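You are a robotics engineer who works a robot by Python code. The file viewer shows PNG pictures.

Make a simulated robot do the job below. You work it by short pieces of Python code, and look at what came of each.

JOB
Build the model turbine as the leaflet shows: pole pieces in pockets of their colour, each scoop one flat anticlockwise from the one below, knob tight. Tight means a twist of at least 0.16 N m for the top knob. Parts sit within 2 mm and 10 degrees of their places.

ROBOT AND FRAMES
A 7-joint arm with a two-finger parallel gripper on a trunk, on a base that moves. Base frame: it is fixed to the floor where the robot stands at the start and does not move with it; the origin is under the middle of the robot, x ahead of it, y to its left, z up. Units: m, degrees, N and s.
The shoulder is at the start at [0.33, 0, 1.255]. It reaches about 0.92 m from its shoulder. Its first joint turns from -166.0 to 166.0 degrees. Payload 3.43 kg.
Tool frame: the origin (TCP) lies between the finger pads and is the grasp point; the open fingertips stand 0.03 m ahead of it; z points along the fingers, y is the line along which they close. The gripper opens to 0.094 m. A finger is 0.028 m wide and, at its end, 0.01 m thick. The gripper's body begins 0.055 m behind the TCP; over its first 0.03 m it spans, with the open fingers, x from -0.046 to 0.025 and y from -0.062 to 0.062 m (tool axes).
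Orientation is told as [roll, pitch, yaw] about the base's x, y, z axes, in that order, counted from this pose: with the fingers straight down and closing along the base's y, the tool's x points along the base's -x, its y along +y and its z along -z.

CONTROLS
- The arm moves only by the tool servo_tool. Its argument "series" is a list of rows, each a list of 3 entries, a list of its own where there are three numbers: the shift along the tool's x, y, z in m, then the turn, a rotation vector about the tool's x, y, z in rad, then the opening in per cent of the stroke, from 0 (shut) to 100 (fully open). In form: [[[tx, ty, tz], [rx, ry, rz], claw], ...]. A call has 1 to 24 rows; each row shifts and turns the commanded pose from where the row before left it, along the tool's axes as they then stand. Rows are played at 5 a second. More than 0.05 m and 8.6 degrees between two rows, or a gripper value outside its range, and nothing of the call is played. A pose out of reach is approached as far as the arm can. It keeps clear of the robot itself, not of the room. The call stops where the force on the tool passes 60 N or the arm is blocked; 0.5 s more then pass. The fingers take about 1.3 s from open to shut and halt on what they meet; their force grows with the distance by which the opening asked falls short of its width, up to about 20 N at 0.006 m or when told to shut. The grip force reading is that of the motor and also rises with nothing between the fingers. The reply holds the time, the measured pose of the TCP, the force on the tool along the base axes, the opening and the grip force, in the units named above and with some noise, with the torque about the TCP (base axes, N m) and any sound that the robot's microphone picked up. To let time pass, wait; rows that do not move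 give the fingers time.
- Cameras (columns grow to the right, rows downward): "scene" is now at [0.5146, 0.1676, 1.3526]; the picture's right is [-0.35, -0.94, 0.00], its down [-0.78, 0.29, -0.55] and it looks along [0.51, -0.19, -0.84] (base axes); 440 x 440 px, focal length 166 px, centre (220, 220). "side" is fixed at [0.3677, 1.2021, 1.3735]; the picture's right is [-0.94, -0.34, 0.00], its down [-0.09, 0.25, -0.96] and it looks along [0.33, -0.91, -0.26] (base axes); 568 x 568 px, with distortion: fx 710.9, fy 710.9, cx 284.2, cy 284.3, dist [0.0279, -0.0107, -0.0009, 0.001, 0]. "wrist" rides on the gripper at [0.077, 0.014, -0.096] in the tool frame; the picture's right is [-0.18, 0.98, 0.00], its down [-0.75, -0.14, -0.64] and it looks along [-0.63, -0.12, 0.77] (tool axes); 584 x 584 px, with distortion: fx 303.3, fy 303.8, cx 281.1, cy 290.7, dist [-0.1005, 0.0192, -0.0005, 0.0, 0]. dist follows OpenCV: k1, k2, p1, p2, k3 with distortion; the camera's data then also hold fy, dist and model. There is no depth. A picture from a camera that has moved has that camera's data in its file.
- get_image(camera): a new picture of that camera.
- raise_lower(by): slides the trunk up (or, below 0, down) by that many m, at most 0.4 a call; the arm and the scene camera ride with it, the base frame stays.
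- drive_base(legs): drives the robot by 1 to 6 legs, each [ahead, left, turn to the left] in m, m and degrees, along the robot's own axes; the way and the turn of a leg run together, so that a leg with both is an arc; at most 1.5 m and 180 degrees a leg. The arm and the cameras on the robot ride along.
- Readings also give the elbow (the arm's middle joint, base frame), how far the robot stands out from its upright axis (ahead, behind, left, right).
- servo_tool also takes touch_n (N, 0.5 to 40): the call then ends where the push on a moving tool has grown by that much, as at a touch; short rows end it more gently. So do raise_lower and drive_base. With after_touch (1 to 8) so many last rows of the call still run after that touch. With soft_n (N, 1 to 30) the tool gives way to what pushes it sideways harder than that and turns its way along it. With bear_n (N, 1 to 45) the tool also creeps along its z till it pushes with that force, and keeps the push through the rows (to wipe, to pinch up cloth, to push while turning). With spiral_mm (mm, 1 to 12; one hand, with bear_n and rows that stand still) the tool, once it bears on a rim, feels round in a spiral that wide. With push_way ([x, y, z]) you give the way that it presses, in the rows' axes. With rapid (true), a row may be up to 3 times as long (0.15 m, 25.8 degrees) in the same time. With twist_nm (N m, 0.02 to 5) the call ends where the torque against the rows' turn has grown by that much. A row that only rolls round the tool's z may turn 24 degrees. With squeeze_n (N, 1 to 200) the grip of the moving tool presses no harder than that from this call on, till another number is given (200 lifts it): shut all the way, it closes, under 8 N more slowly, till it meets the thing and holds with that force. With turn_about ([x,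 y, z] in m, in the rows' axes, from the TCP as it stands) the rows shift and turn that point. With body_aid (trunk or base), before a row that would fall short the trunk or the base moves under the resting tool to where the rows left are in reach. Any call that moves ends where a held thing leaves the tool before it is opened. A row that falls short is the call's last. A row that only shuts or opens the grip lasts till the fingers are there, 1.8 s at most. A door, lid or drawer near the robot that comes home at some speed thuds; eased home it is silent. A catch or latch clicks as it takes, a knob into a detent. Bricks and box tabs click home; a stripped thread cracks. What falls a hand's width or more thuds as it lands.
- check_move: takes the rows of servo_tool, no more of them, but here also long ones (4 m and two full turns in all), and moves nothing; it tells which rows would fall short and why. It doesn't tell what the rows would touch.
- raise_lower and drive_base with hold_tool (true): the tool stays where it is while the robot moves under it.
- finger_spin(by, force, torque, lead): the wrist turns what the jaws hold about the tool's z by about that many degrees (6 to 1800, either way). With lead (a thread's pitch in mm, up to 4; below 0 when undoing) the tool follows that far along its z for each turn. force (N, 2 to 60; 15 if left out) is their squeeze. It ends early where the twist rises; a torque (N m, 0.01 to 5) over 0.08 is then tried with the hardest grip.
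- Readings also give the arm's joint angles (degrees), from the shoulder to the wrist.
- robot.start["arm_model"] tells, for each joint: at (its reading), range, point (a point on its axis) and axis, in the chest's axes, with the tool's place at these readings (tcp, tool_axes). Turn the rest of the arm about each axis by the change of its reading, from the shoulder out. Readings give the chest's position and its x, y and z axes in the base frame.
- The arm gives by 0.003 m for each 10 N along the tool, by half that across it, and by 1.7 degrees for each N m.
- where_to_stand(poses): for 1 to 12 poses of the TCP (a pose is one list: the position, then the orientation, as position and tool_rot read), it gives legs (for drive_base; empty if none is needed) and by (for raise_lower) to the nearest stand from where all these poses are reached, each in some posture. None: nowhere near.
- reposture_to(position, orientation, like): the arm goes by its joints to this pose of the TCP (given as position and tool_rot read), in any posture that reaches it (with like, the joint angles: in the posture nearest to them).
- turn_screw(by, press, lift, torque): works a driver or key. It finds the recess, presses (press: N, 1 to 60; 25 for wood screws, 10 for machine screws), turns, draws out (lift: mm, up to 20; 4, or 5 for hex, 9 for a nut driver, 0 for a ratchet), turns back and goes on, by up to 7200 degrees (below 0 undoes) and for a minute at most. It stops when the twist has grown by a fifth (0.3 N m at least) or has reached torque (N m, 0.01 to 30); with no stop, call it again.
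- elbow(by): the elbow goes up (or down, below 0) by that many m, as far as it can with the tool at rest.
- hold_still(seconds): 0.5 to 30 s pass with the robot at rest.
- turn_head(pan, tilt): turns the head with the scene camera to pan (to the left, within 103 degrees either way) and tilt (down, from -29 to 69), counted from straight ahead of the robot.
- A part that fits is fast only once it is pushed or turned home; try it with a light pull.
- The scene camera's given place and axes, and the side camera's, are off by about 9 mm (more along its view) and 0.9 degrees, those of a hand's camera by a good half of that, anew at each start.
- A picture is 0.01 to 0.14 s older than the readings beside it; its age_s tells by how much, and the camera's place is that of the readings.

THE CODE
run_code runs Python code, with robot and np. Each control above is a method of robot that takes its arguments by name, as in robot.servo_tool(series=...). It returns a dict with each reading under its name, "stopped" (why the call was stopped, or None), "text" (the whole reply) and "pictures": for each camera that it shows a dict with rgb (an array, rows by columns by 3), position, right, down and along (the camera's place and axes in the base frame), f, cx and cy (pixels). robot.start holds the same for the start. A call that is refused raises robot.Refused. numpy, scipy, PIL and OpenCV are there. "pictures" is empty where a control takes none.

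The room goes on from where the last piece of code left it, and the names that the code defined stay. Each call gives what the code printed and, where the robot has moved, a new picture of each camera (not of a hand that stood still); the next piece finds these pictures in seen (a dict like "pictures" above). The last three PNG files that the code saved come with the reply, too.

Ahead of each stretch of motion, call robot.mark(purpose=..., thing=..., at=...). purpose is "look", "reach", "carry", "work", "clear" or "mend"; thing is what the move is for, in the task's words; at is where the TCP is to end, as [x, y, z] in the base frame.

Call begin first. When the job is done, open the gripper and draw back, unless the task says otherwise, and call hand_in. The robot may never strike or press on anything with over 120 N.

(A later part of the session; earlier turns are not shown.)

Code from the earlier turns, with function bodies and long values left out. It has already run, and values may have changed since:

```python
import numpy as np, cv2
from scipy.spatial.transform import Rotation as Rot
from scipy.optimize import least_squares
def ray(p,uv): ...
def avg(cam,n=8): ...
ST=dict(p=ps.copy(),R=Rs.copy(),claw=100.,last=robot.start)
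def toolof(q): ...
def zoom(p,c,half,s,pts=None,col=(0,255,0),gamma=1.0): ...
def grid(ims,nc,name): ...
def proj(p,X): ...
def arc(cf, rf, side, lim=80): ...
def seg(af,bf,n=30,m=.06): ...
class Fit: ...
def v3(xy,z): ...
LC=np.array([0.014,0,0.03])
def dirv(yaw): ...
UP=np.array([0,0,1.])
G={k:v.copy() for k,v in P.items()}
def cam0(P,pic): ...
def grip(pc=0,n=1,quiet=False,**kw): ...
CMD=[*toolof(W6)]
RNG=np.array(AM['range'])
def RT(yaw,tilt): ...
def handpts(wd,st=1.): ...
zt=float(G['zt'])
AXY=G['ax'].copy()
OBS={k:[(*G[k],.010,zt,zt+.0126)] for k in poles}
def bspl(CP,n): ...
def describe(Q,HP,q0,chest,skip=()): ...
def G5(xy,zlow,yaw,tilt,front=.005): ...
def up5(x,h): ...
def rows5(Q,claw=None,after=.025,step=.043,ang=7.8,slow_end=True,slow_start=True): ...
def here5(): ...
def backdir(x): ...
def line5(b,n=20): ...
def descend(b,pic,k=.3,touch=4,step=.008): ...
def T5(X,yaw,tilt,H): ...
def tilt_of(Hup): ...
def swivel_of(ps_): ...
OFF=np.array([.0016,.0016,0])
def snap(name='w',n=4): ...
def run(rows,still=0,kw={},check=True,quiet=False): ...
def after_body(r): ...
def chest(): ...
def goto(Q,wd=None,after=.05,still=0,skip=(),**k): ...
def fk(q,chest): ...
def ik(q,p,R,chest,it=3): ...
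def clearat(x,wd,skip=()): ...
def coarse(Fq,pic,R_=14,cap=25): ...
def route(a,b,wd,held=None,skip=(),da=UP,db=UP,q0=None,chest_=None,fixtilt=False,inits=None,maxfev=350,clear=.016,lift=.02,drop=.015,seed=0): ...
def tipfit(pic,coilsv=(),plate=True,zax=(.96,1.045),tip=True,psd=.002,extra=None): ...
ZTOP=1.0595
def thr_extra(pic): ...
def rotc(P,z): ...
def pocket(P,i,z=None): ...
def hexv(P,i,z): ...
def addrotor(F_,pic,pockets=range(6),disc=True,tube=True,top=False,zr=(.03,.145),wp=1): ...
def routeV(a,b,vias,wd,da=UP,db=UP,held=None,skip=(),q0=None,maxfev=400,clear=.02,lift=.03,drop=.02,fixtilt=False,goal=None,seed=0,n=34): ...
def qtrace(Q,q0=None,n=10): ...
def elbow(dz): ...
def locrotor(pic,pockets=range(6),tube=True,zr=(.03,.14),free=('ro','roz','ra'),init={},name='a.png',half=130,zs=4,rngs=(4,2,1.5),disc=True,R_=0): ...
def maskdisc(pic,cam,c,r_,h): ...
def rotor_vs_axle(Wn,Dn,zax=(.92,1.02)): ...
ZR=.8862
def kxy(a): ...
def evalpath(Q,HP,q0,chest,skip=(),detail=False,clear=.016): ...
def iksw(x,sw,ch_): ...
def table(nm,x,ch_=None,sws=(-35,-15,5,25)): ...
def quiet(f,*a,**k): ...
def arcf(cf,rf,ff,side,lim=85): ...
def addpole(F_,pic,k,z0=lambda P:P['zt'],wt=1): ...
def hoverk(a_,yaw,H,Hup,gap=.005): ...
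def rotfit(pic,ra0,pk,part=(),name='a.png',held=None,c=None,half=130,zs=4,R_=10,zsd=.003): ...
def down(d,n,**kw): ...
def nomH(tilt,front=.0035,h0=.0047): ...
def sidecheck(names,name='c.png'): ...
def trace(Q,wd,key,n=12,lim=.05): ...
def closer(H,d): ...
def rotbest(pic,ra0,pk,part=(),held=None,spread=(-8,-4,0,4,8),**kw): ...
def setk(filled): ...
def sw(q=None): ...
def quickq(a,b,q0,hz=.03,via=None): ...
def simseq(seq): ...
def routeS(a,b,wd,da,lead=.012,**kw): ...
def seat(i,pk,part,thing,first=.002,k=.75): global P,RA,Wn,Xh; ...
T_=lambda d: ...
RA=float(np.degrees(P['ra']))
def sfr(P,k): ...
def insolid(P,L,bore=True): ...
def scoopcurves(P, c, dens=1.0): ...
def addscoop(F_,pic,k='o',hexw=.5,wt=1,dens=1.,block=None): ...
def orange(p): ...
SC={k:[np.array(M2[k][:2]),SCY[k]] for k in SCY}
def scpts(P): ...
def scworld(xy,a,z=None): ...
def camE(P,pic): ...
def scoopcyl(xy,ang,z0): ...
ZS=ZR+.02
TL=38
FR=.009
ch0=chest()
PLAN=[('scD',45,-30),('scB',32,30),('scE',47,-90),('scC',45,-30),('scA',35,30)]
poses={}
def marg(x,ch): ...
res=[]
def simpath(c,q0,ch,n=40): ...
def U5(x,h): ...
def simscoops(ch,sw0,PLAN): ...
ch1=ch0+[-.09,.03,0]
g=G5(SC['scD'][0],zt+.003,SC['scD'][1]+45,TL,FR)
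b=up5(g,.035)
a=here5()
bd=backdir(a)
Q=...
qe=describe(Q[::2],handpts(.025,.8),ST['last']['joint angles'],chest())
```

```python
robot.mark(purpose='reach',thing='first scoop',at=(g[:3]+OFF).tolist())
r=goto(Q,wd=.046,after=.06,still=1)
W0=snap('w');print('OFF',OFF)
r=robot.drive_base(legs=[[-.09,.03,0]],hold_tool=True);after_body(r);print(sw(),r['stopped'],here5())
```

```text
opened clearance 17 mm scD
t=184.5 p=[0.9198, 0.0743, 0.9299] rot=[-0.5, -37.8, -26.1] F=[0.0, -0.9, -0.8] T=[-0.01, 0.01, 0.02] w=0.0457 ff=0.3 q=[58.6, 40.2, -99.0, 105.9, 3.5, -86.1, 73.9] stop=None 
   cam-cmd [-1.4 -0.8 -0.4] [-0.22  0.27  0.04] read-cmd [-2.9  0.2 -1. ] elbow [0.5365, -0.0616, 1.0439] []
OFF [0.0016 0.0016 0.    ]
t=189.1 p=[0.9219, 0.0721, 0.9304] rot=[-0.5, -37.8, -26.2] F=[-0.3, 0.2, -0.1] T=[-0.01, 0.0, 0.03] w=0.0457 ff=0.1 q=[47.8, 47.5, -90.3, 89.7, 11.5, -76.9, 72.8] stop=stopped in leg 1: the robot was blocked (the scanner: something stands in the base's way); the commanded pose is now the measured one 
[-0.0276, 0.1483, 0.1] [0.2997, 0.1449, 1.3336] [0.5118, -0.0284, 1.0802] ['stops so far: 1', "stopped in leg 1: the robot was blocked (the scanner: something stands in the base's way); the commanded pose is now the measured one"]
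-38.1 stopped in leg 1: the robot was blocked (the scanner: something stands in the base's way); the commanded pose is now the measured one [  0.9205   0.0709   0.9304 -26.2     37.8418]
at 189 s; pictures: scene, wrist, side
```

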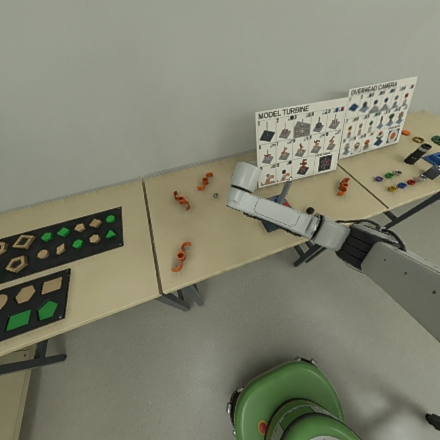

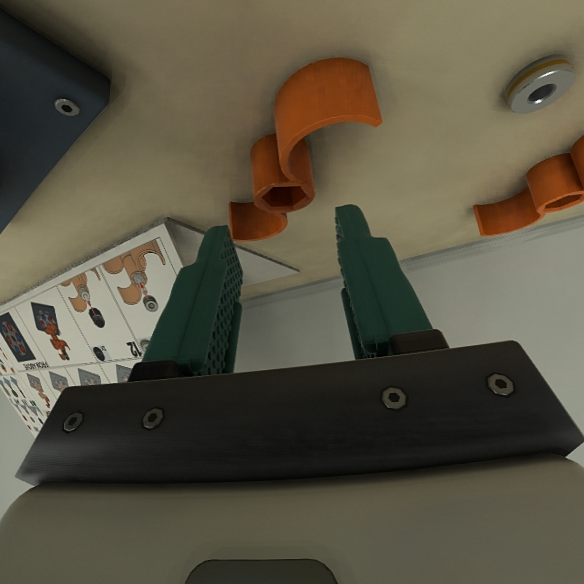

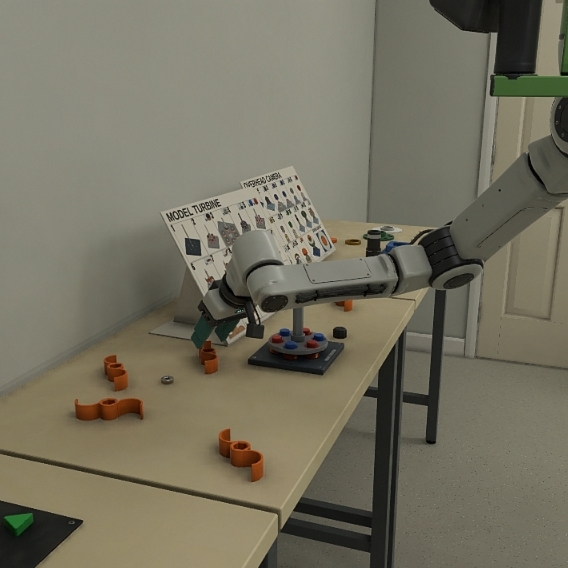

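```python
print(r['text'])
ch1=chest();print(ch1)
simscoops(ch1,-17,PLAN)
q_=iksw(here5(),-16,ch1);dz=fk(q_,ch1)[2][3,2]-fk(np.array(ST['last']['joint angles']),ch1)[2][3,2];print(dz)
```

```text
t: 189.1
position: [0.9219, 0.0721, 0.9304]
tool_rot: [-0.5, -37.8, -26.2]
force: [-0.3, 0.2, -0.1]
ft_torque: [-0.01, 0.0, 0.03]
width: 0.0457
finger_force: 0.1
joint angles: [47.8, 47.5, -90.3, 89.7, 11.5, -76.9, 72.8]
elbow: [0.5118, -0.0284, 1.0802]
trunk travel left (down, up): [-0.529, 0.081]
robot x, y, heading: [-0.0276, 0.1483, 0.1]
stands out: [0.992, 0.45, 0.307, 0.306]
chest position: [0.2997, 0.1449, 1.3336]
chest axes: [[1.0, -0.0028, -0.0002], [0.0028, 1.0, 0.0], [0.0002, 0.0, 1.0]]
head pan, tilt: [-20.6, 56.6]
stops so far: 1
stopped in leg 1: the robot was blocked (the scanner: something stands in the base's way); the commanded pose is now the measured one
[0.2981 0.1433 1.3336]
 top[16 j4 q6<-50 sw -0] down[16 j4 q6<-43 sw -8]
 to scB[22 j4 q6<-34 sw -9] top[34 j4 q6<-34 sw 3] down[37 j2 q6<-51 sw 2]
 to scE[38 j3 q6<-28 sw 1] top[13 j6 q6<-28 sw -15] down[13 j6 q6<-92 sw -15]
 to scC[15 j6 q6<-50 sw -14] top[16 j4 q6<-48 sw 2] down[16 j4 q6<-46 sw -2]
 to scA[6 j4 q6<-46 sw -43] top[7 j4 q6<-49 sw -2] down[39 j4 q6<-60 sw -2]

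0.06697071749098082
at 189 s; pictures: none, as the robot has not moved
```

```python
r=elbow(.07);print(sw())
def locscoop(pic,xy,z,a,zsd=.0012,tilt=False,name='a.png',rngs=(4,2.5,1.5),R_=12,hexw=1,block=None,t0=(0,0),tsd=.02,half=130,zs=3):
    P=dict(G);P.update(oc=np.array(xy[:2],float),oz=np.array(float(z)),oa=np.array(np.radians(a)),ot=np.array(t0,float))
    Fq=Fit(P,cam0);addscoop(Fq,pic,'o',hexw=hexw,block=block);c=cam0(P,pic)
    if R_:
        sh=coarse(Fq,pic,R_);X=v3(P['oc'],z+.013);Y=(X-c['position'])@c['_R'][:,2];v=ray(c,proj(c,X)+sh);X=c['position']+v*Y/(v@c['_R'][:,2]);Fq.P['oc']=X[:2];Fq.P['oz']=np.array(X[2]-.013)
    Fq.extra=lambda P:np.r_[(P['oz']-z)/zsd,(P['ot']-np.array(t0))/tsd]
    P=solveJ(Fq,['oc','oz','oa']+(['ot'] if tilt else []),rngs,3)
    X=v3(P['oc'],P['oz']);print(f"scoop {X.round(4)} shift {np.round((X-v3(xy[:2],z))*1e3,1)} angle {np.degrees(P['oa']):.1f} tilt {np.degrees(P['ot']).round(1)} rms {Fq.rms:.2f} n {Fq.n}")
    if name: grid([zoom(pic,proj(c,X+[0,0,.013])-[0,20],half,zs,Fq.pts(pic),gamma=.7)],1,name)
    return P
def solveJ(s,free,rngs,thr,nfev=15):
    sz=[s.P[k].size for k in free]; ix=np.r_[0,np.cumsum(sz)]
    def un(x):
        P=dict(s.P)
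        for k,a,b in zip(free,ix[:-1],ix[1:]): P[k]=x[a:b].reshape(s.P[k].shape)
        return P
    for rng in rngs:
        s.match(rng,thr); x0=np.concatenate([s.P[k].ravel() for k in free])
        so=least_squares(lambda x:s.resid(un(x)),x0,loss='cauchy',f_scale=max(.3,rng/5),x_scale='jac',max_nfev=nfev); s.P=un(so.x)
    s.rms=np.median(np.abs(so.fun))*1.48; s.n=len(so.fun);return s.P
Wp=snap('w')
P0=locscoop(W0,SC['scD'][0],zt,SC['scD'][1],name=None)
Ps=locscoop(Wp,SC['scD'][0],zt,SC['scD'][1])
```

```text
t=190.2 p=[0.921, 0.0736, 0.9303] rot=[-0.4, -37.9, -26.1] F=[-0.9, -0.9, 0.3] T=[-0.02, 0.03, -0.02] w=0.0457 ff=0.0 q=[48.2, 62.4, -107.2, 91.8, 21.5, -71.6, 89.3] stop=None 
   cam-cmd [-0.   1.   1.3] elbow [0.548, -0.0717, 1.1524] ['stops so far: 1']
-15.4
scoop [0.9369 0.0638 0.8594] shift [ 1.  -1.4 -1.2] angle -70.5 tilt [0. 0.] rms 0.25 n 387
scoop [0.9365 0.0654 0.8609] shift [0.6 0.3 0.3] angle -70.4 tilt [0. 0.] rms 0.25 n 382
at 190 s; pictures: scene, wrist, side, a.png
```

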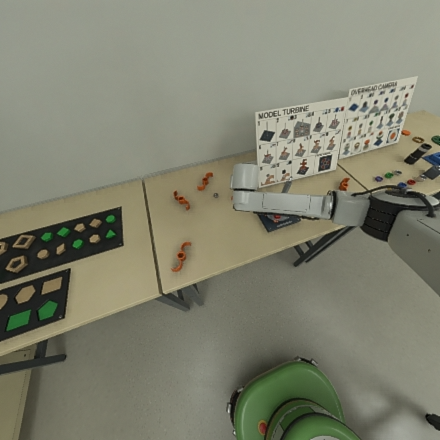

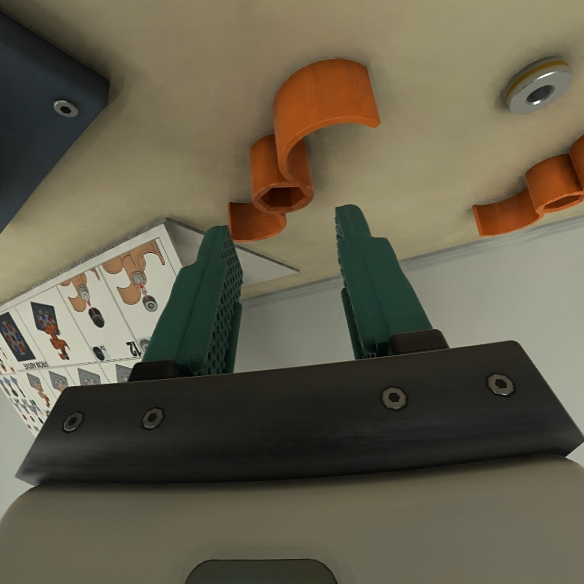

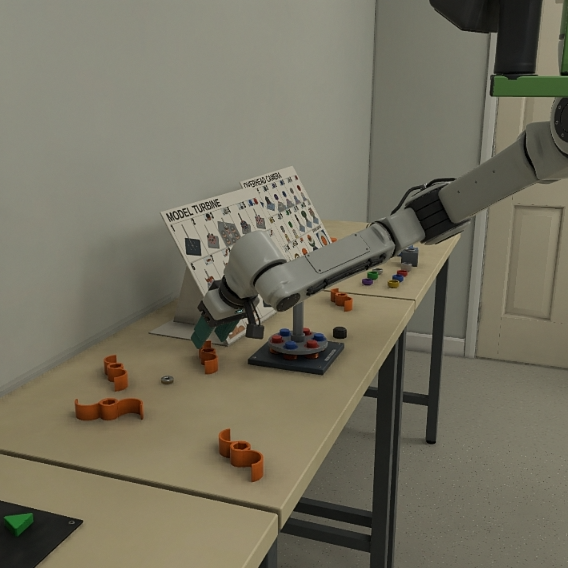

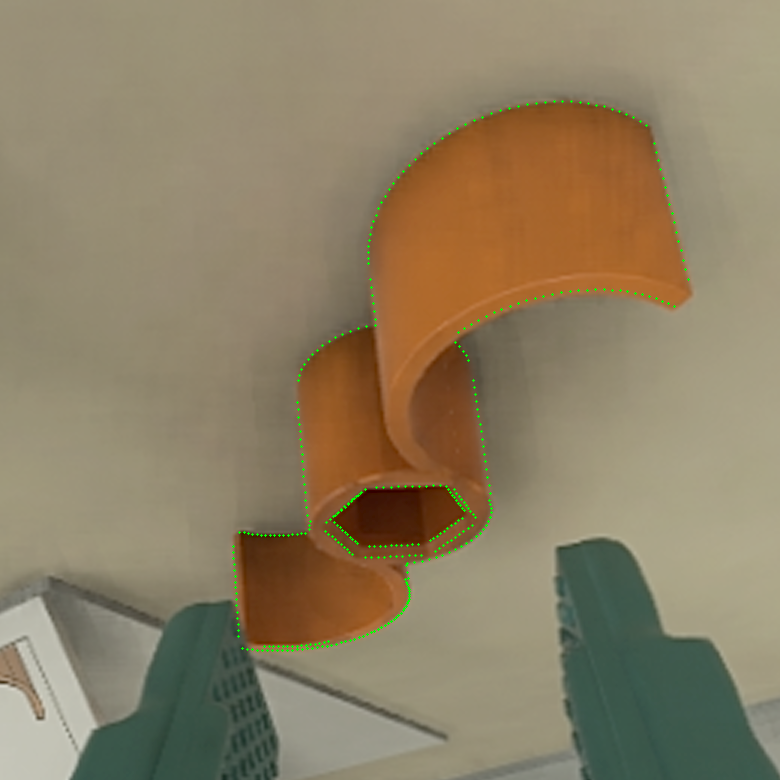

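```python
def scpick(Ps,pic,de,h0=.004):
    X=v3(Ps['oc'],Ps['oz']);an=float(np.degrees(Ps['oa']))
    r=descend(G5(X,X[2]+h0,an+de,TL,FR),pic,step=.012)
    if r['stopped']: raise RuntimeError('touch before grasp')
    r=grip(0);Wg=snap('w');P=locscoop(Wg,X,X[2],an,tilt=True,name='b.png',tsd=.01)
    return heldof(Wg,P)
def heldof(pic,P):
    p,R=toolof(pic);o,Ro=sfr(P,'o');H=R.T@(o-p);RH=R.T@Ro
    print('in hand',H.round(4),'front/height mm',np.round(((H-LC)@R.T)@np.array([dirv(here5()[3]),-UP]).T*1e3,1),'tilt %.1f'%tilt_of(RH[:,2]),'side lean %.1f'%np.degrees(RH[1,2]))
    return H,RH
def heldscoop(H,RH):
    L=np.array([[c[0],c[1],z,c[2] if c[2]<.01 else 0] for c in scoopcyl([0,0],0,0)[1:] for z in(.003,.023)]+[[.0145*np.cos(a),.0145*np.sin(a),z,0] for a in np.linspace(0,6.28,12) for z in(0,.026)]+[[0,0,0,0]])
    return np.c_[L[:,:3]@RH.T+H,L[:,3]]
def scpose(xy,z,ang,H,RH):
    R=Rot.from_euler('z',ang,degrees=True).as_matrix()@RH.T;tl=tilt_of(RH[:,2])
    yw=np.degrees(np.arctan2(-R[0,1],R[1,1]));return T5(v3(xy,z),yw,tl,H)
robot.mark(purpose='reach',thing='first scoop',at=(g[:3]+OFF).tolist())
H,RH=scpick(Ps,Wp,45)
print(scpose(AXY,1.068,RA,H,RH))
```

```text
t=192.0 p=[0.9244, 0.0743, 0.8966] rot=[0.2, -37.7, -25.7] F=[-0.1, 0.1, -0.3] T=[0.0, 0.01, 0.0] w=0.0457 ff=0.1 q=[47.3, 60.0, -108.7, 87.0, 19.5, -66.9, 89.6] stop=None 
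   cam-cmd [0.1 0.  0.2] [ 0.27  0.11 -0.24] read-cmd [1.2 1.1 0.6] elbow [0.5395, -0.0643, 1.1377] ['stops so far: 1']
t=192.9 p=[0.9242, 0.0747, 0.897] rot=[0.3, -38.0, -25.4] F=[0.9, -0.3, -0.6] T=[0.0, -0.02, 0.0] w=0.0276 ff=20.0 q=[47.5, 60.0, -108.9, 87.2, 19.1, -66.7, 89.5] stop=None 
scoop [0.9353 0.0653 0.862 ] shift [-1.1 -0.2  1.1] angle -70.2 tilt [0.2 0.2] rms 0.24 n 305
in hand [ 0.0101 -0.0001  0.0385] front/height mm [8.3 4.3] tilt 38.3 side lean 0.0
[ 0.7727 -0.0306  1.1045 13.7113 38.3455]
at 193 s; pictures: scene, wrist, side, b.png
```

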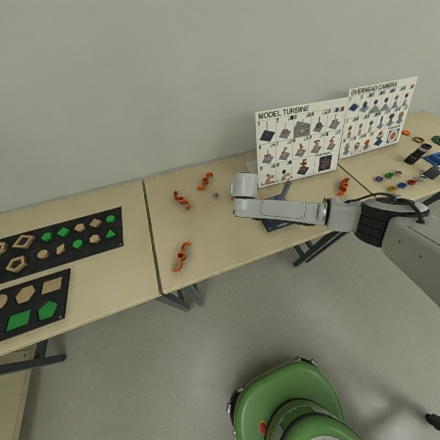

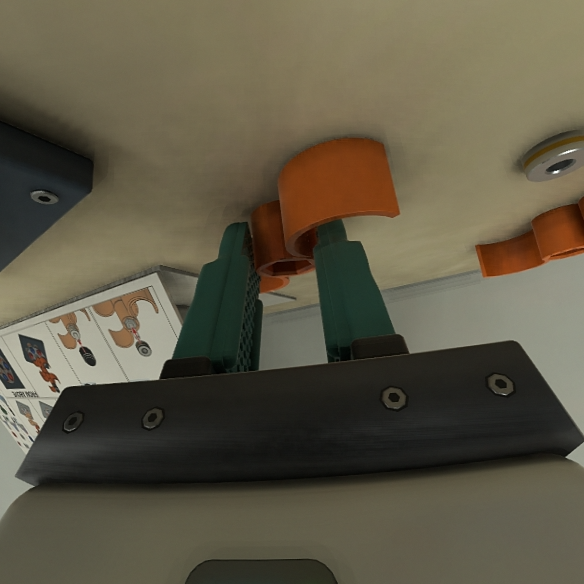

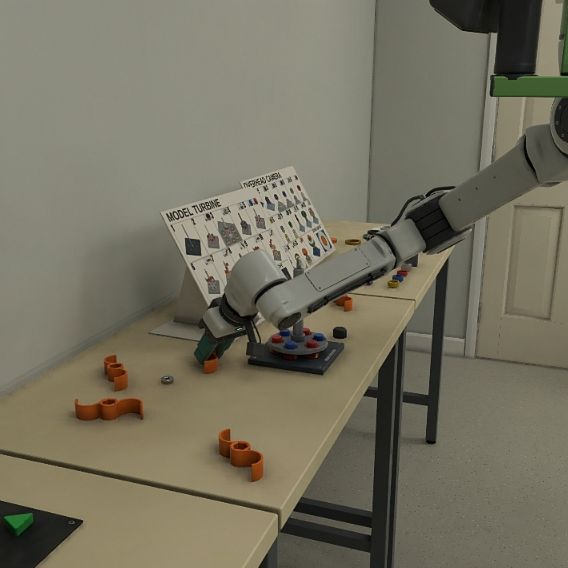

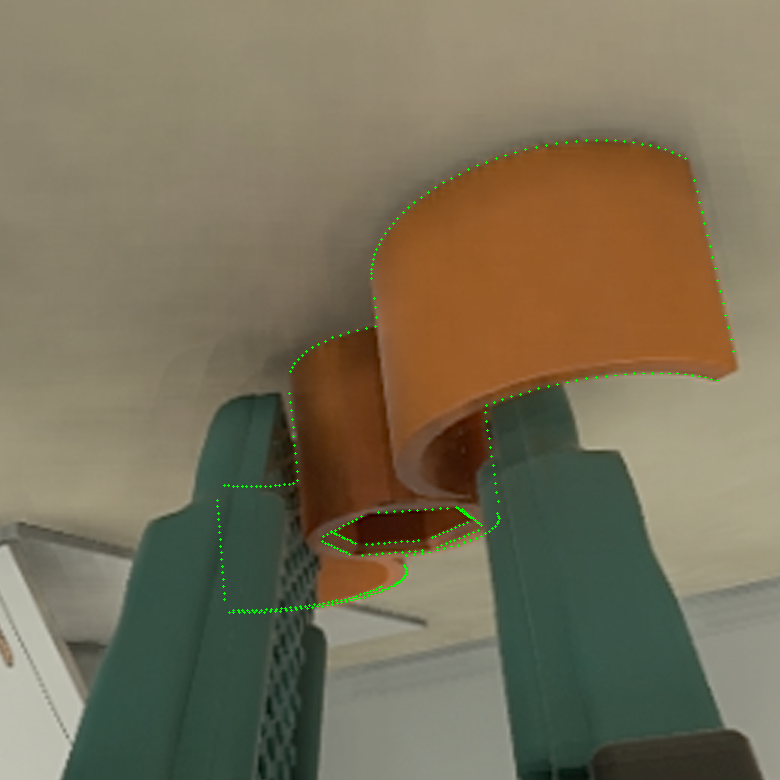

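```python
OBS.pop('scD',None)
h=scpose(AXY,ZTOP+.007,RA,H,RH);a=here5();HS=heldscoop(H,RH)
m=(a+h)/2
Q,qe=routeV(a,h,[[[.90,.07,1.02,-17,38],[.82,.01,1.135,3,38.2]],[[.89,.07,1.04,-15,38],[.82,.02,1.14,3,38.2]]],.0276,held=HS,lift=.05,drop=.02,fixtilt=True,maxfev=150,clear=.025);print(sw(qe));qtrace(Q)
```

```text
[0.4  0.41]
cost 0.381 vias [[0.883, 0.063, 1.037, -14.259, 38.0], [0.824, 0.014, 1.089, 2.028, 38.2]]
 len 0.31 hand: all -1mm table, mid 17mm axle, end 7mm axle; arm 80mm tube; limit 16 (j4); ikerr 0.1; end q [  87.   87. -106.  131.   52.  -49.   43.] elbow [ 0.35 -0.22  1.3 ]
1.3
[[47, 60, -109, 87, 19, -67, 90], [50, 64, -107, 95, 22, -71, 87], [54, 67, -107, 103, 25, -73, 84], [59, 71, -106, 111, 28, -72, 79], [64, 74, -106, 117, 32, -70, 74], [70, 77, -106, 122, 36, -66, 68], [75, 80, -105, 126, 40, -62, 61], [81, 84, -105, 129, 45, -57, 54], [85, 86, -105, 131, 51, -52, 47], [87, 87, -106, 131, 52, -49, 43]]
at 193 s; pictures: none, as the robot has not moved
```

```python
Q=bspl([a,U5(a,.05),[.885,.063,1.045,-14,38.1],[.825,.014,1.118,2,38.3],U5(h,.018),h],150)
qe=describe(Q[::2],np.vstack([handpts(.0276,.8),HS]),ST['last']['joint angles'],chest())
robot.mark(purpose='carry',thing='first scoop',at=(scpose(AXY,ZS,RA,H,RH)[:3]+OFF).tolist())
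r=goto(Q,still=1)
Wn=snap('w')
def heldP(pic,H,RH):
    p,R=toolof(pic);Ro=R@RH;up=Ro[:,2];t=np.array([-up[1],up[0]]);a=np.arctan2(*(Rot.from_rotvec([*t,0]).as_matrix().T@Ro)[[1,0],0]);return p+R@H,float(np.degrees(a)),t
Xh,ah,th=heldP(Wn,H,RH);print(Xh,ah,np.degrees(th))
Ph=locscoop(Wn,Xh,Xh[2],ah,tilt=True,t0=th,R_=0,rngs=(2.5,1.5),name='b.png',tsd=.01)
P=dict(G);P.update(ro=AXY.copy(),roz=np.array(ZR),ra=np.array(np.radians(RA)))
Fq=Fit(P,cam0);addrotor(Fq,Wn,top=True,zr=(.03,.152))
grid([zoom(Wn,(292,170),175,3,Fq.pts(Wn),gamma=.8)],1,'a.png')
```

```text
len 0.32 hand: all -1mm table, mid 23mm axle, end 8mm axle; arm 80mm tube; limit 16 (j4); ikerr 0.0; end q [  88.   85. -105.  131.   52.  -51.   41.] elbow [ 0.35 -0.22  1.29]
t=195.3 p=[0.7747, -0.0285, 1.1005] rot=[0.2, -38.5, 13.6] F=[-0.6, -0.2, -0.5] T=[-0.02, 0.01, -0.01] w=0.0276 ff=20.1 q=[87.8, 84.7, -105.7, 130.8, 51.0, -50.0, 41.5] stop=None 
   cam-cmd [ 1.   0.2 -1.6] [ 0.21 -0.18 -0.02] read-cmd [ 0.4  0.5 -2.5] elbow [0.3508, -0.2231, 1.2921] ['stops so far: 1']
[ 0.7893 -0.0266  1.065 ] -31.314034124934803 [ 0.1703 -0.1865]
scoop [ 0.7894 -0.0265  1.0649] shift [ 0.   0.1 -0.1] angle -31.3 tilt [ 0.3 -0.2] rms 0.22 n 282
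at 195 s; pictures: scene, wrist, side, b.png, a.png
```

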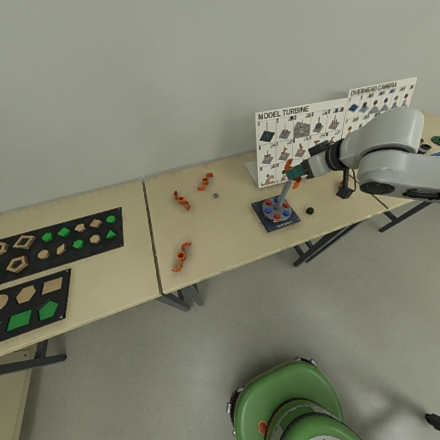

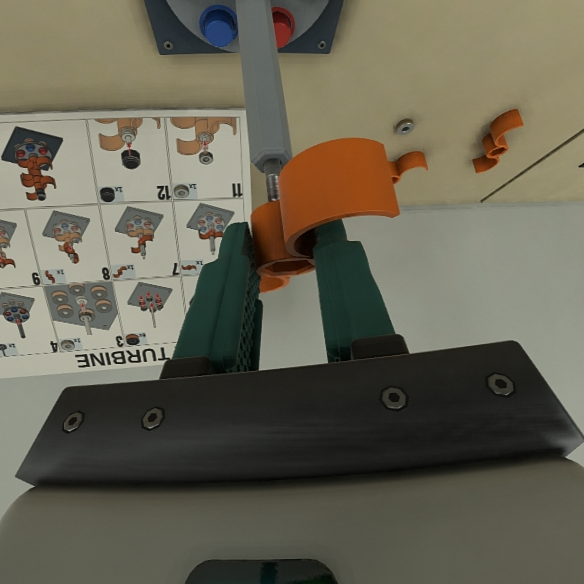

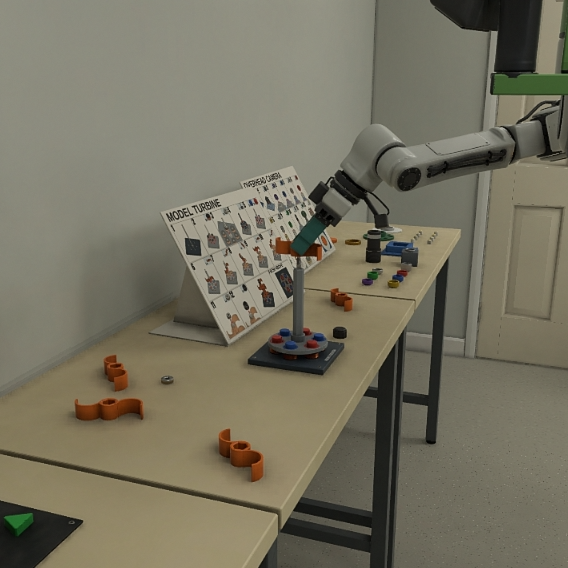

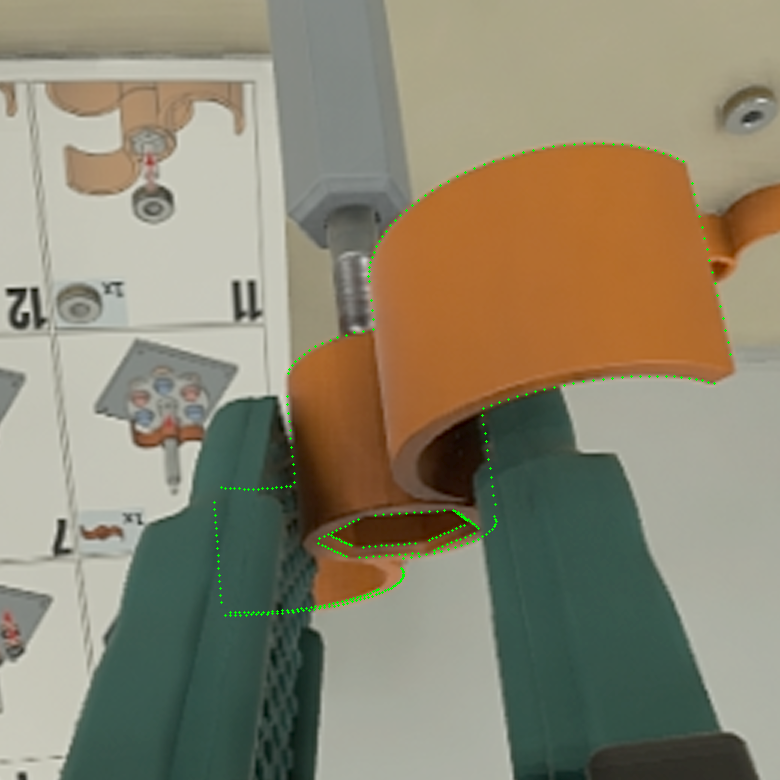

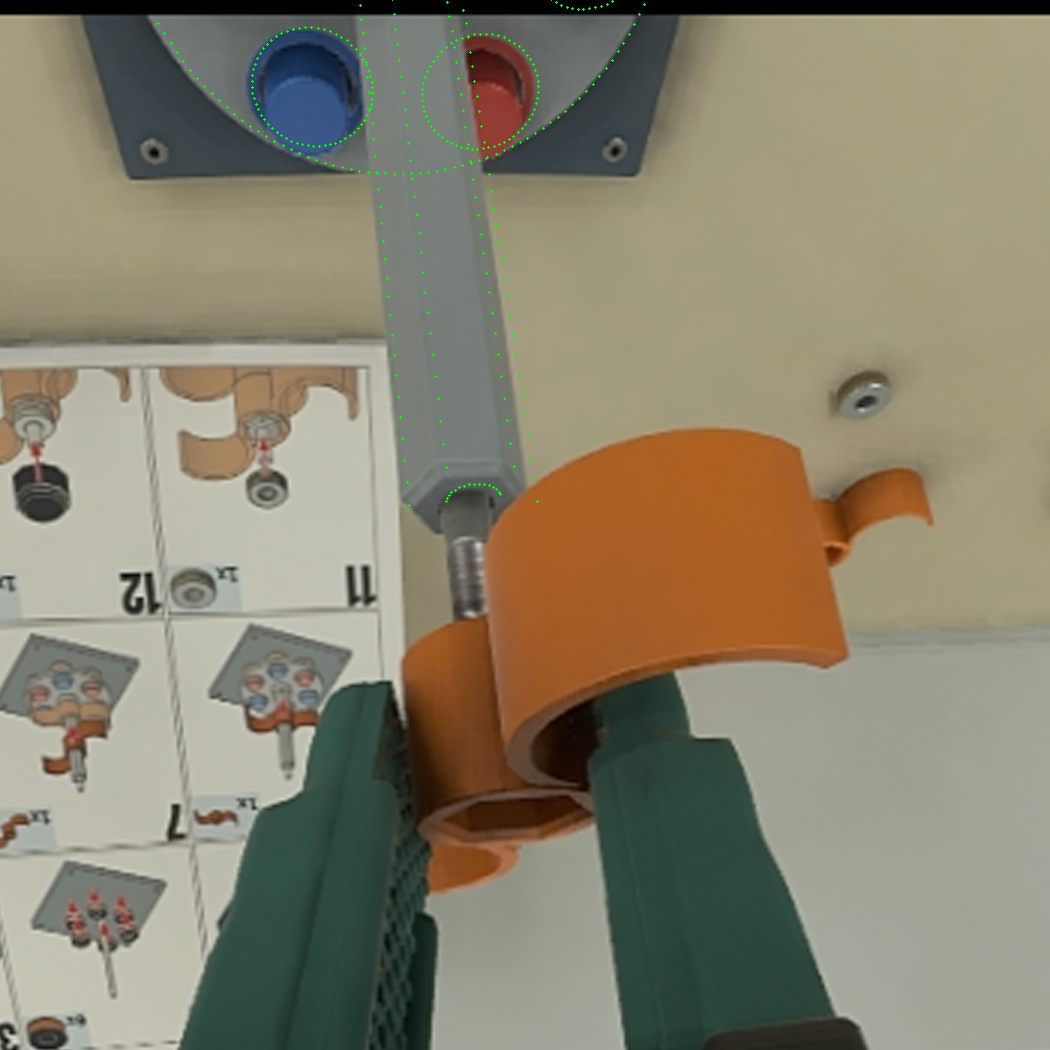

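```python
G.update(tc=np.array(.0015))
def blocker(Ph):
    # true for points hidden behind the held scoop
    o,R=sfr(Ph,'o')
    def bl(X,cam):
        c=R.T@(cam['position']-o);L=(X-o)@R;d=L-c;n=np.linalg.norm(d,axis=1);d/=n[:,None];ts=np.arange(.03,.2,.0007);out=np.zeros(len(X),bool)
        e1=R.T@cam['right'];e2=R.T@cam['down']
        for e in(0*e1,e1,-e1,e2,-e2): out|=(insolid(Ph,c+ts[None,:,None]*(d+e*.008)[:,None],False)&(ts[None]<n[:,None])).any(1)
        return out
    return bl
def masked(mk,bl):
    def m(P,cam):
        f,T=mk(P,cam);k=~bl(f(P,cam),cam);return (lambda P,cam:f(P,cam)[k]),T[k]
    return m
def tubefit(pic,Ph,ra0,zlow=.03,pk=(),free=('ro','roz','ra'),name='a.png',zsd=.0012,R_=8,init=None,disc=True):
    P=dict(G);P.update(ro=AXY.copy(),roz=np.array(ZR),ra=np.array(np.radians(ra0)),e=np.zeros(6));P.update(init or {})
    Fq=Fit(P,cam0);cm=cam0(P,pic);bl0=blocker(Ph)
    def bltube(X,cam):
        v=X[:,:2]-cam['position'][:2];w=P['ro']-cam['position'][:2];return (np.abs(np.cross(v/np.linalg.norm(v,axis=1)[:,None],w))<.0115)&(np.linalg.norm(v,axis=1)>np.linalg.norm(w))
    A=lambda mk,wt,tag,bl=bl0: Fq.add(pic,masked(mk,bl),wt,tag)
    v=P['ro']-cm['position'][:2];az=[np.arctan2(np.cross(v,hexv(P,i,0)[:2]-cm['position'][:2]),np.dot(v,hexv(P,i,0)[:2]-cm['position'][:2])) for i in range(6)];sil=[int(np.argmin(az)),int(np.argmax(az))]
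    top=lambda P,i:rotc(P,P['ht'])+(hexv(P,i,0)-rotc(P,0))*(1-P['tc']/.009)
    for i in range(6):
        fr=np.dot(hexv(P,i,0)[:2]-P['ro'],v)<0
        if i in sil or fr: A(seg(lambda P,i=i:hexv(P,i,zlow),lambda P,i=i:hexv(P,i,P['ht']-.003),40,0),1 if i in sil else .5,'tube')
        mid=(hexv(P,i,0)+hexv(P,i+1,0))[:2]/2-P['ro'];near=np.dot(mid,v)/np.linalg.norm(v)/.009
        if near<-.3: A(seg(lambda P,i=i:hexv(P,i,P['ht']-P['tc']),lambda P,i=i:hexv(P,i+1,P['ht']-P['tc']),8,.15),1.5,'top')
        if near<-.3 or near>.3: A(seg(lambda P,i=i:top(P,i),lambda P,i=i:top(P,i+1),8,.15),1.5,'top',lambda X,cam:bl0(X,cam)|((near>0)&(np.abs(np.cross(v/np.linalg.norm(v),X[:,:2]-P['ro']))<.005)))
    b2=lambda X,cam:bl0(X,cam)|bltube(X,cam)
    if disc: A(arc(lambda P:rotc(P,P['hd']-.0003),lambda P:P['rd'],'far',80),1,'disc',b2)
    for i in pk:
        A(arc(lambda P,i=i:pocket(P,i),lambda P:P['rko'],'near',100),1,'k',b2)
    if R_:
        sh=coarse(Fq,pic,R_);X=rotc(P,.12);Y=(X-cm['position'])@cm['_R'][:,2];w=ray(cm,proj(cm,X)+sh);d=cm['position']+w*Y/(w@cm['_R'][:,2])-X;Fq.P['ro']=P['ro']+d[:2];Fq.P['roz']=P['roz']+d[2]
    Fq.extra=lambda P:np.r_[(P['roz']-ZR)/zsd,P['e'][:3]/1e-6,P['e'][3:]/.002,(P['ra']-np.radians(ra0))/.2]
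    P=solveJ(Fq,list(free)+['e'],(3,2,1.5),2.5)
    c1=cam0(P,pic);T=rotc(P,P['ht']);T=cm['position']+cm['_R']@(c1['_R'].T@(T-c1['position']))
    print('tube top',np.round((T-v3(AXY,ZR+P['ht']))*1e3,1),'angle %.1f'%np.degrees(P['ra']),'e',np.degrees(P['e'][3:]).round(2),'rms %.2f n %d'%(Fq.rms,Fq.n),{k:round(float(P[k])*1e3,2) for k in free[3:]})
    if name: grid([zoom(pic,(280,120),125,4,Fq.pts(pic),gamma=.8)],1,name)
    return T,P
T,P=tubefit(Wn,Ph,RA,pk=(0,1),free=('ro','roz','ra','ht','tc'))
print('hub - tube',(v3(Ph['oc'],Ph['oz'])-T)*1e3)
def sidex(Ph,name='c.png'):
    D=avg('side',4);D['name']='D';P=dict(G);P.update({k:Ph[k] for k in('oc','oz','oa','ot')});P.update(ro=AXY.copy(),roz=np.array(ZR),ra=np.array(np.radians(RA)))
    Fq=Fit(P,cam0);addscoop(Fq,D,'o',hexw=0,dens=.5);addrotor(Fq,D,(),disc=False,zr=(.03,.15))
    grid([zoom(D,proj(cam0(P,D),v3(AXY,1.05)),45,9,Fq.pts(D),gamma=.8)],1,name)
sidex(Ph)
```

```text
tube top [-0.2 -1.4  1. ] angle -31.3 e [ 0.01 -0.   -0.06] rms 0.16 n 268 {'ht': 151.79, 'tc': 1.49}
hub - tube [ 1.3432  1.7075 25.9791]
at 195 s; pictures: a.png, c.png
```

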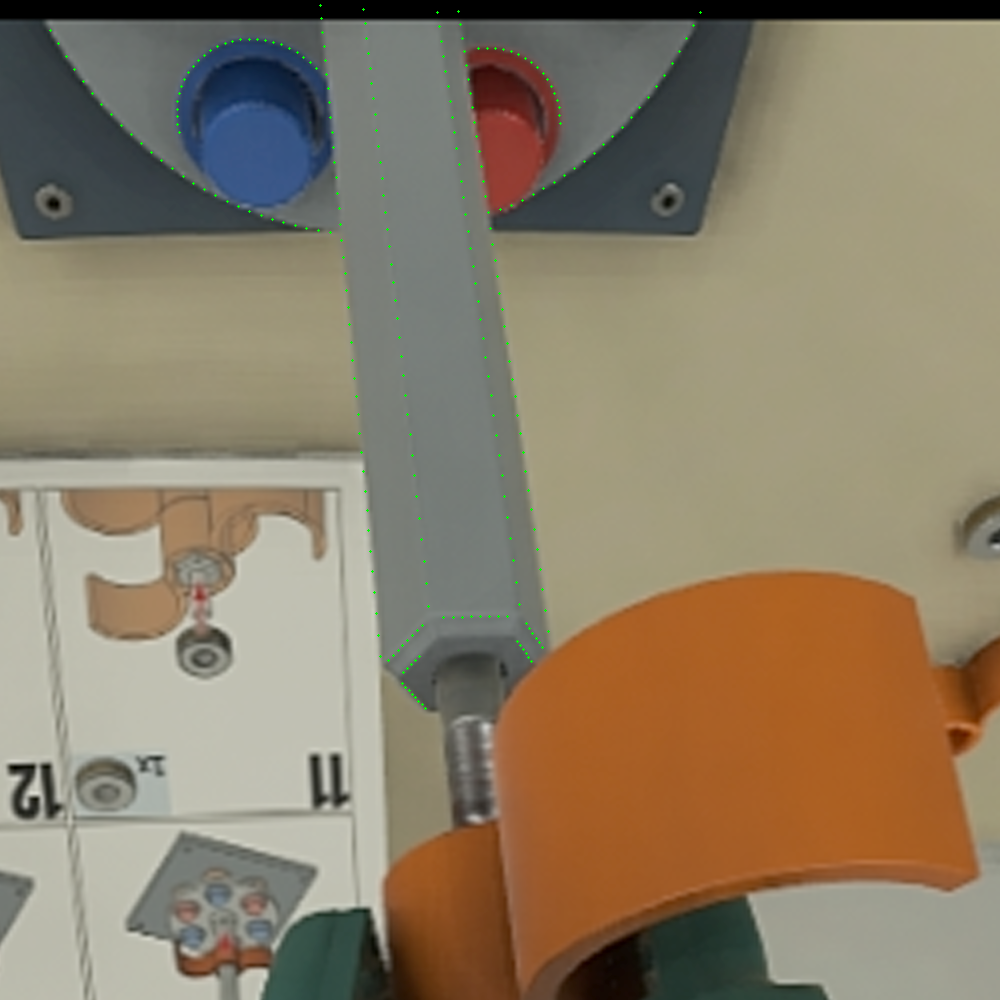

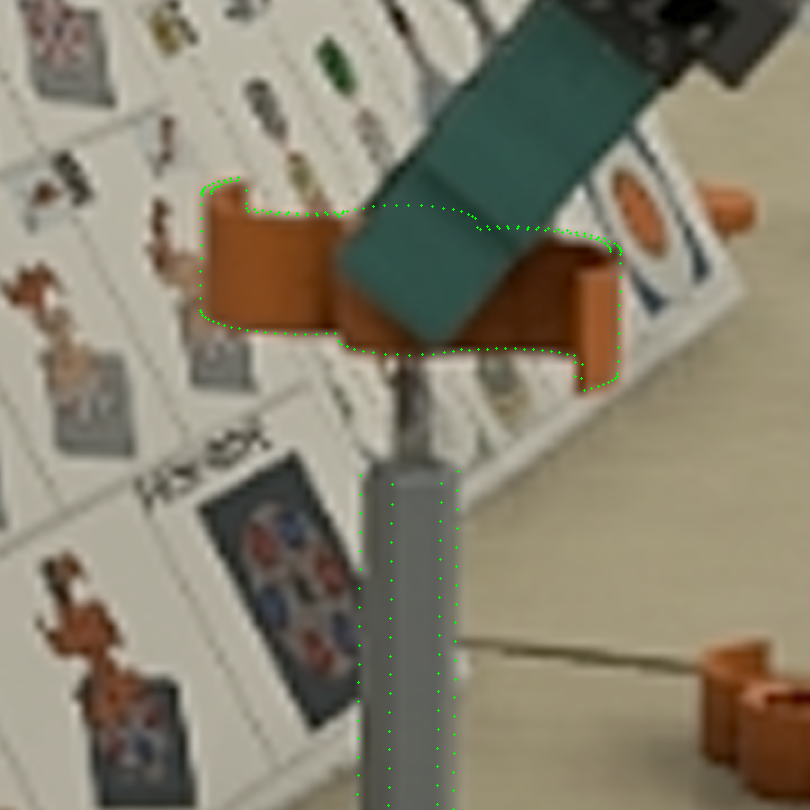

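```python
G['ht']=np.array(.1518)
def vrows(pts):
    # small straight steps of the TCP, given as offsets in the base frame from the commanded pose
    pts=np.vstack([np.zeros(3),pts]);return [[(CMD[1].T@d).tolist(),[0,0,0],ST['claw']] for d in np.diff(pts,axis=0)]
def thread(T,Ph,dyaw=0.,k=.8,depth=.007):
    d=T-v3(Ph['oc'],Ph['oz']);a=here5();lat=np.r_[d[:2]*k,0]
    p,R=CMD;hub=p+R@H
    b1=T5(hub+lat+[0,0,d[2]*.55],a[3]+dyaw,a[4],H);b2=T5(hub+lat+[0,0,d[2]-depth],a[3]+dyaw,a[4],H)
    Q=np.vstack([np.linspace(a,b1,8),np.linspace(b1,b2,8)[1:]])
    return run(rows5(Q,step=.005,ang=3,slow_start=False,slow_end=False),kw=dict(touch_n=10,soft_n=2),check=False)
r=thread(T,Ph);print(r['text'].split('\n')[-3:])
Wn=snap('w');Xh,ah,th=heldP(Wn,H,RH);Ph=locscoop(Wn,Xh,Xh[2],ah,tilt=True,t0=th,R_=0,rngs=(2.5,1.5),name='b.png',tsd=.01)
```

```text
t=197.1 p=[0.7735, -0.0301, 1.0676] rot=[0.1, -38.5, 13.6] F=[0.6, -1.1, -0.3] T=[0.01, 0.01, -0.02] w=0.0276 ff=20.0 q=[88.1, 80.7, -109.0, 128.8, 46.6, -49.5, 40.5] stop=None 
   cam-cmd [ 0.4  0.5 -2.4] [ 0.15 -0.13 -0.07] read-cmd [ 0.3  0.2 -2.4] elbow [0.348, -0.2163, 1.2642] ['stops so far: 1']
['chest axes: [[1.0, -0.0028, -0.0001], [0.0028, 1.0, 0.0001], [0.0001, -0.0001, 1.0]]', 'head pan, tilt: [-20.6, 56.6]', 'stops so far: 1']
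scoop [ 0.7877 -0.0276  1.0311] shift [ 0.1  0.1 -0.1] angle -31.3 tilt [ 0.2 -0.1] rms 0.23 n 278
at 197 s; pictures: scene, wrist, side, b.png
```

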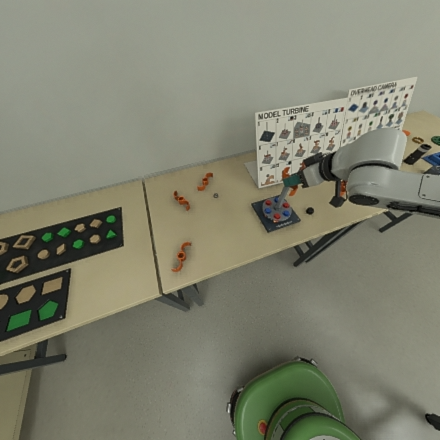

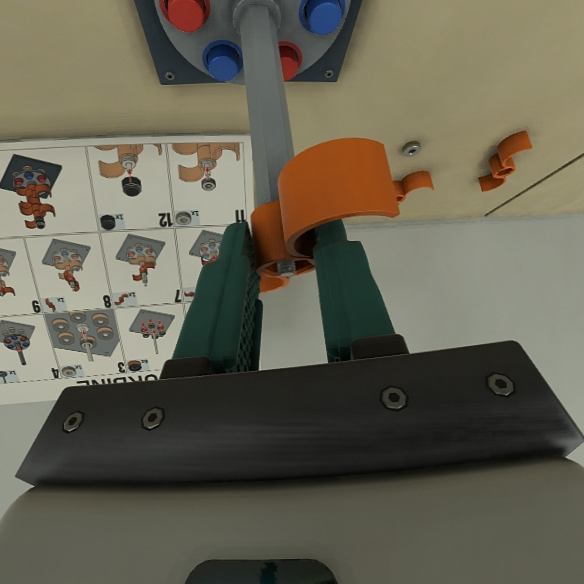

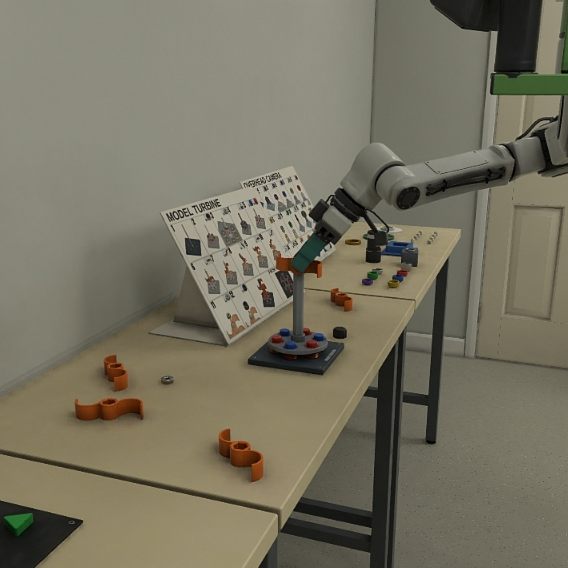

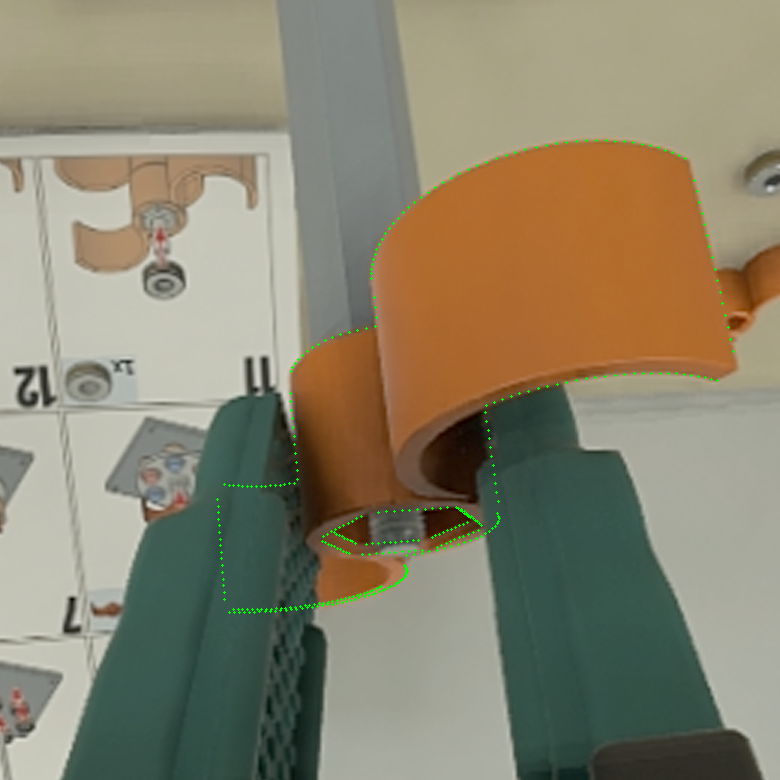

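```python
def slide(zend,zcur,step=.015,gap=.006):
    d=zcur-zend-gap
    if d>.004:
        r=run(rows5(line5(U5(here5(),-d)),step=step,slow_start=False),kw=dict(soft_n=2.5),check=False)
        if r['stopped'] or np.linalg.norm(r['force'])>8: print(r['text']);return r
    else: gap=zcur-zend
    z0=CMD[0][2];n=int(np.ceil((gap+.003)/.003));r=down(gap+.003,n,touch_n=5);print('last sank %.1f'%((z0-CMD[0][2])*1e3));return r
r=slide(ZS,1.0305)
Wn=snap('w');Xh,ah,th=heldP(Wn,H,RH);Ph=locscoop(Wn,Xh,Xh[2],ah,tilt=True,t0=th,R_=0,rngs=(2.5,1.5),name='b.png',tsd=.01)
P=rotbest(Wn,RA,[],[3,4],spread=(-3,0,3),half=150,zs=3);print('scoop bottom over rotor bottom',(Ph['oz']-P['roz'])*1e3)
```

```text
t=199.6 p=[0.7736, -0.03, 0.9483] rot=[0.1, -38.5, 13.6] F=[-0.6, -0.1, 0.4] T=[-0.02, 0.02, 0.02] w=0.0276 ff=19.8 q=[88.8, 67.0, -118.2, 117.7, 34.2, -44.4, 35.6] stop=None 
   cam-cmd [ 0.5  0.4 -3.1] [ 0.13 -0.17 -0.08] read-cmd [ 0.4  0.3 -3.4] elbow [0.3411, -0.1891, 1.1728] ['stops so far: 1']
t=200.6 p=[0.7742, -0.0304, 0.9424] rot=[0.0, -38.5, 13.5] F=[0.9, -1.2, 3.6] T=[-0.03, 0.01, 0.0] w=0.0276 ff=20.3 q=[88.8, 66.1, -118.6, 116.9, 33.6, -44.1, 35.3] stop=None 
   cam-cmd [ 1.8  0.3 -0.2] [ 0.03 -0.26 -0.13] read-cmd [ 1.  -0.1 -0.3] elbow [0.3399, -0.1872, 1.1704] ['stops so far: 1']
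last sank 9.0
scoop [ 0.789  -0.0279  0.9062] shift [-0.1 -0.   0.1] angle -31.4 tilt [ 0.  -0.3] rms 0.20 n 187
['rotor [ 0.3 -1.3  0. ] angle -31.41 rms 0.14 n 210', 'rotor [ 0.1 -1.3  0.3] angle -35.85 rms 0.13 n 135', 'rotor [-2.7 -2.1  3.9] angle -28.54 rms 0.48 n 160']
rotor [ 0.3 -1.3  0. ] angle -31.41 rms 0.14 n 210
scoop bottom over rotor bottom 19.963878478119312
at 201 s; pictures: scene, wrist, side, b.png, a.png
```

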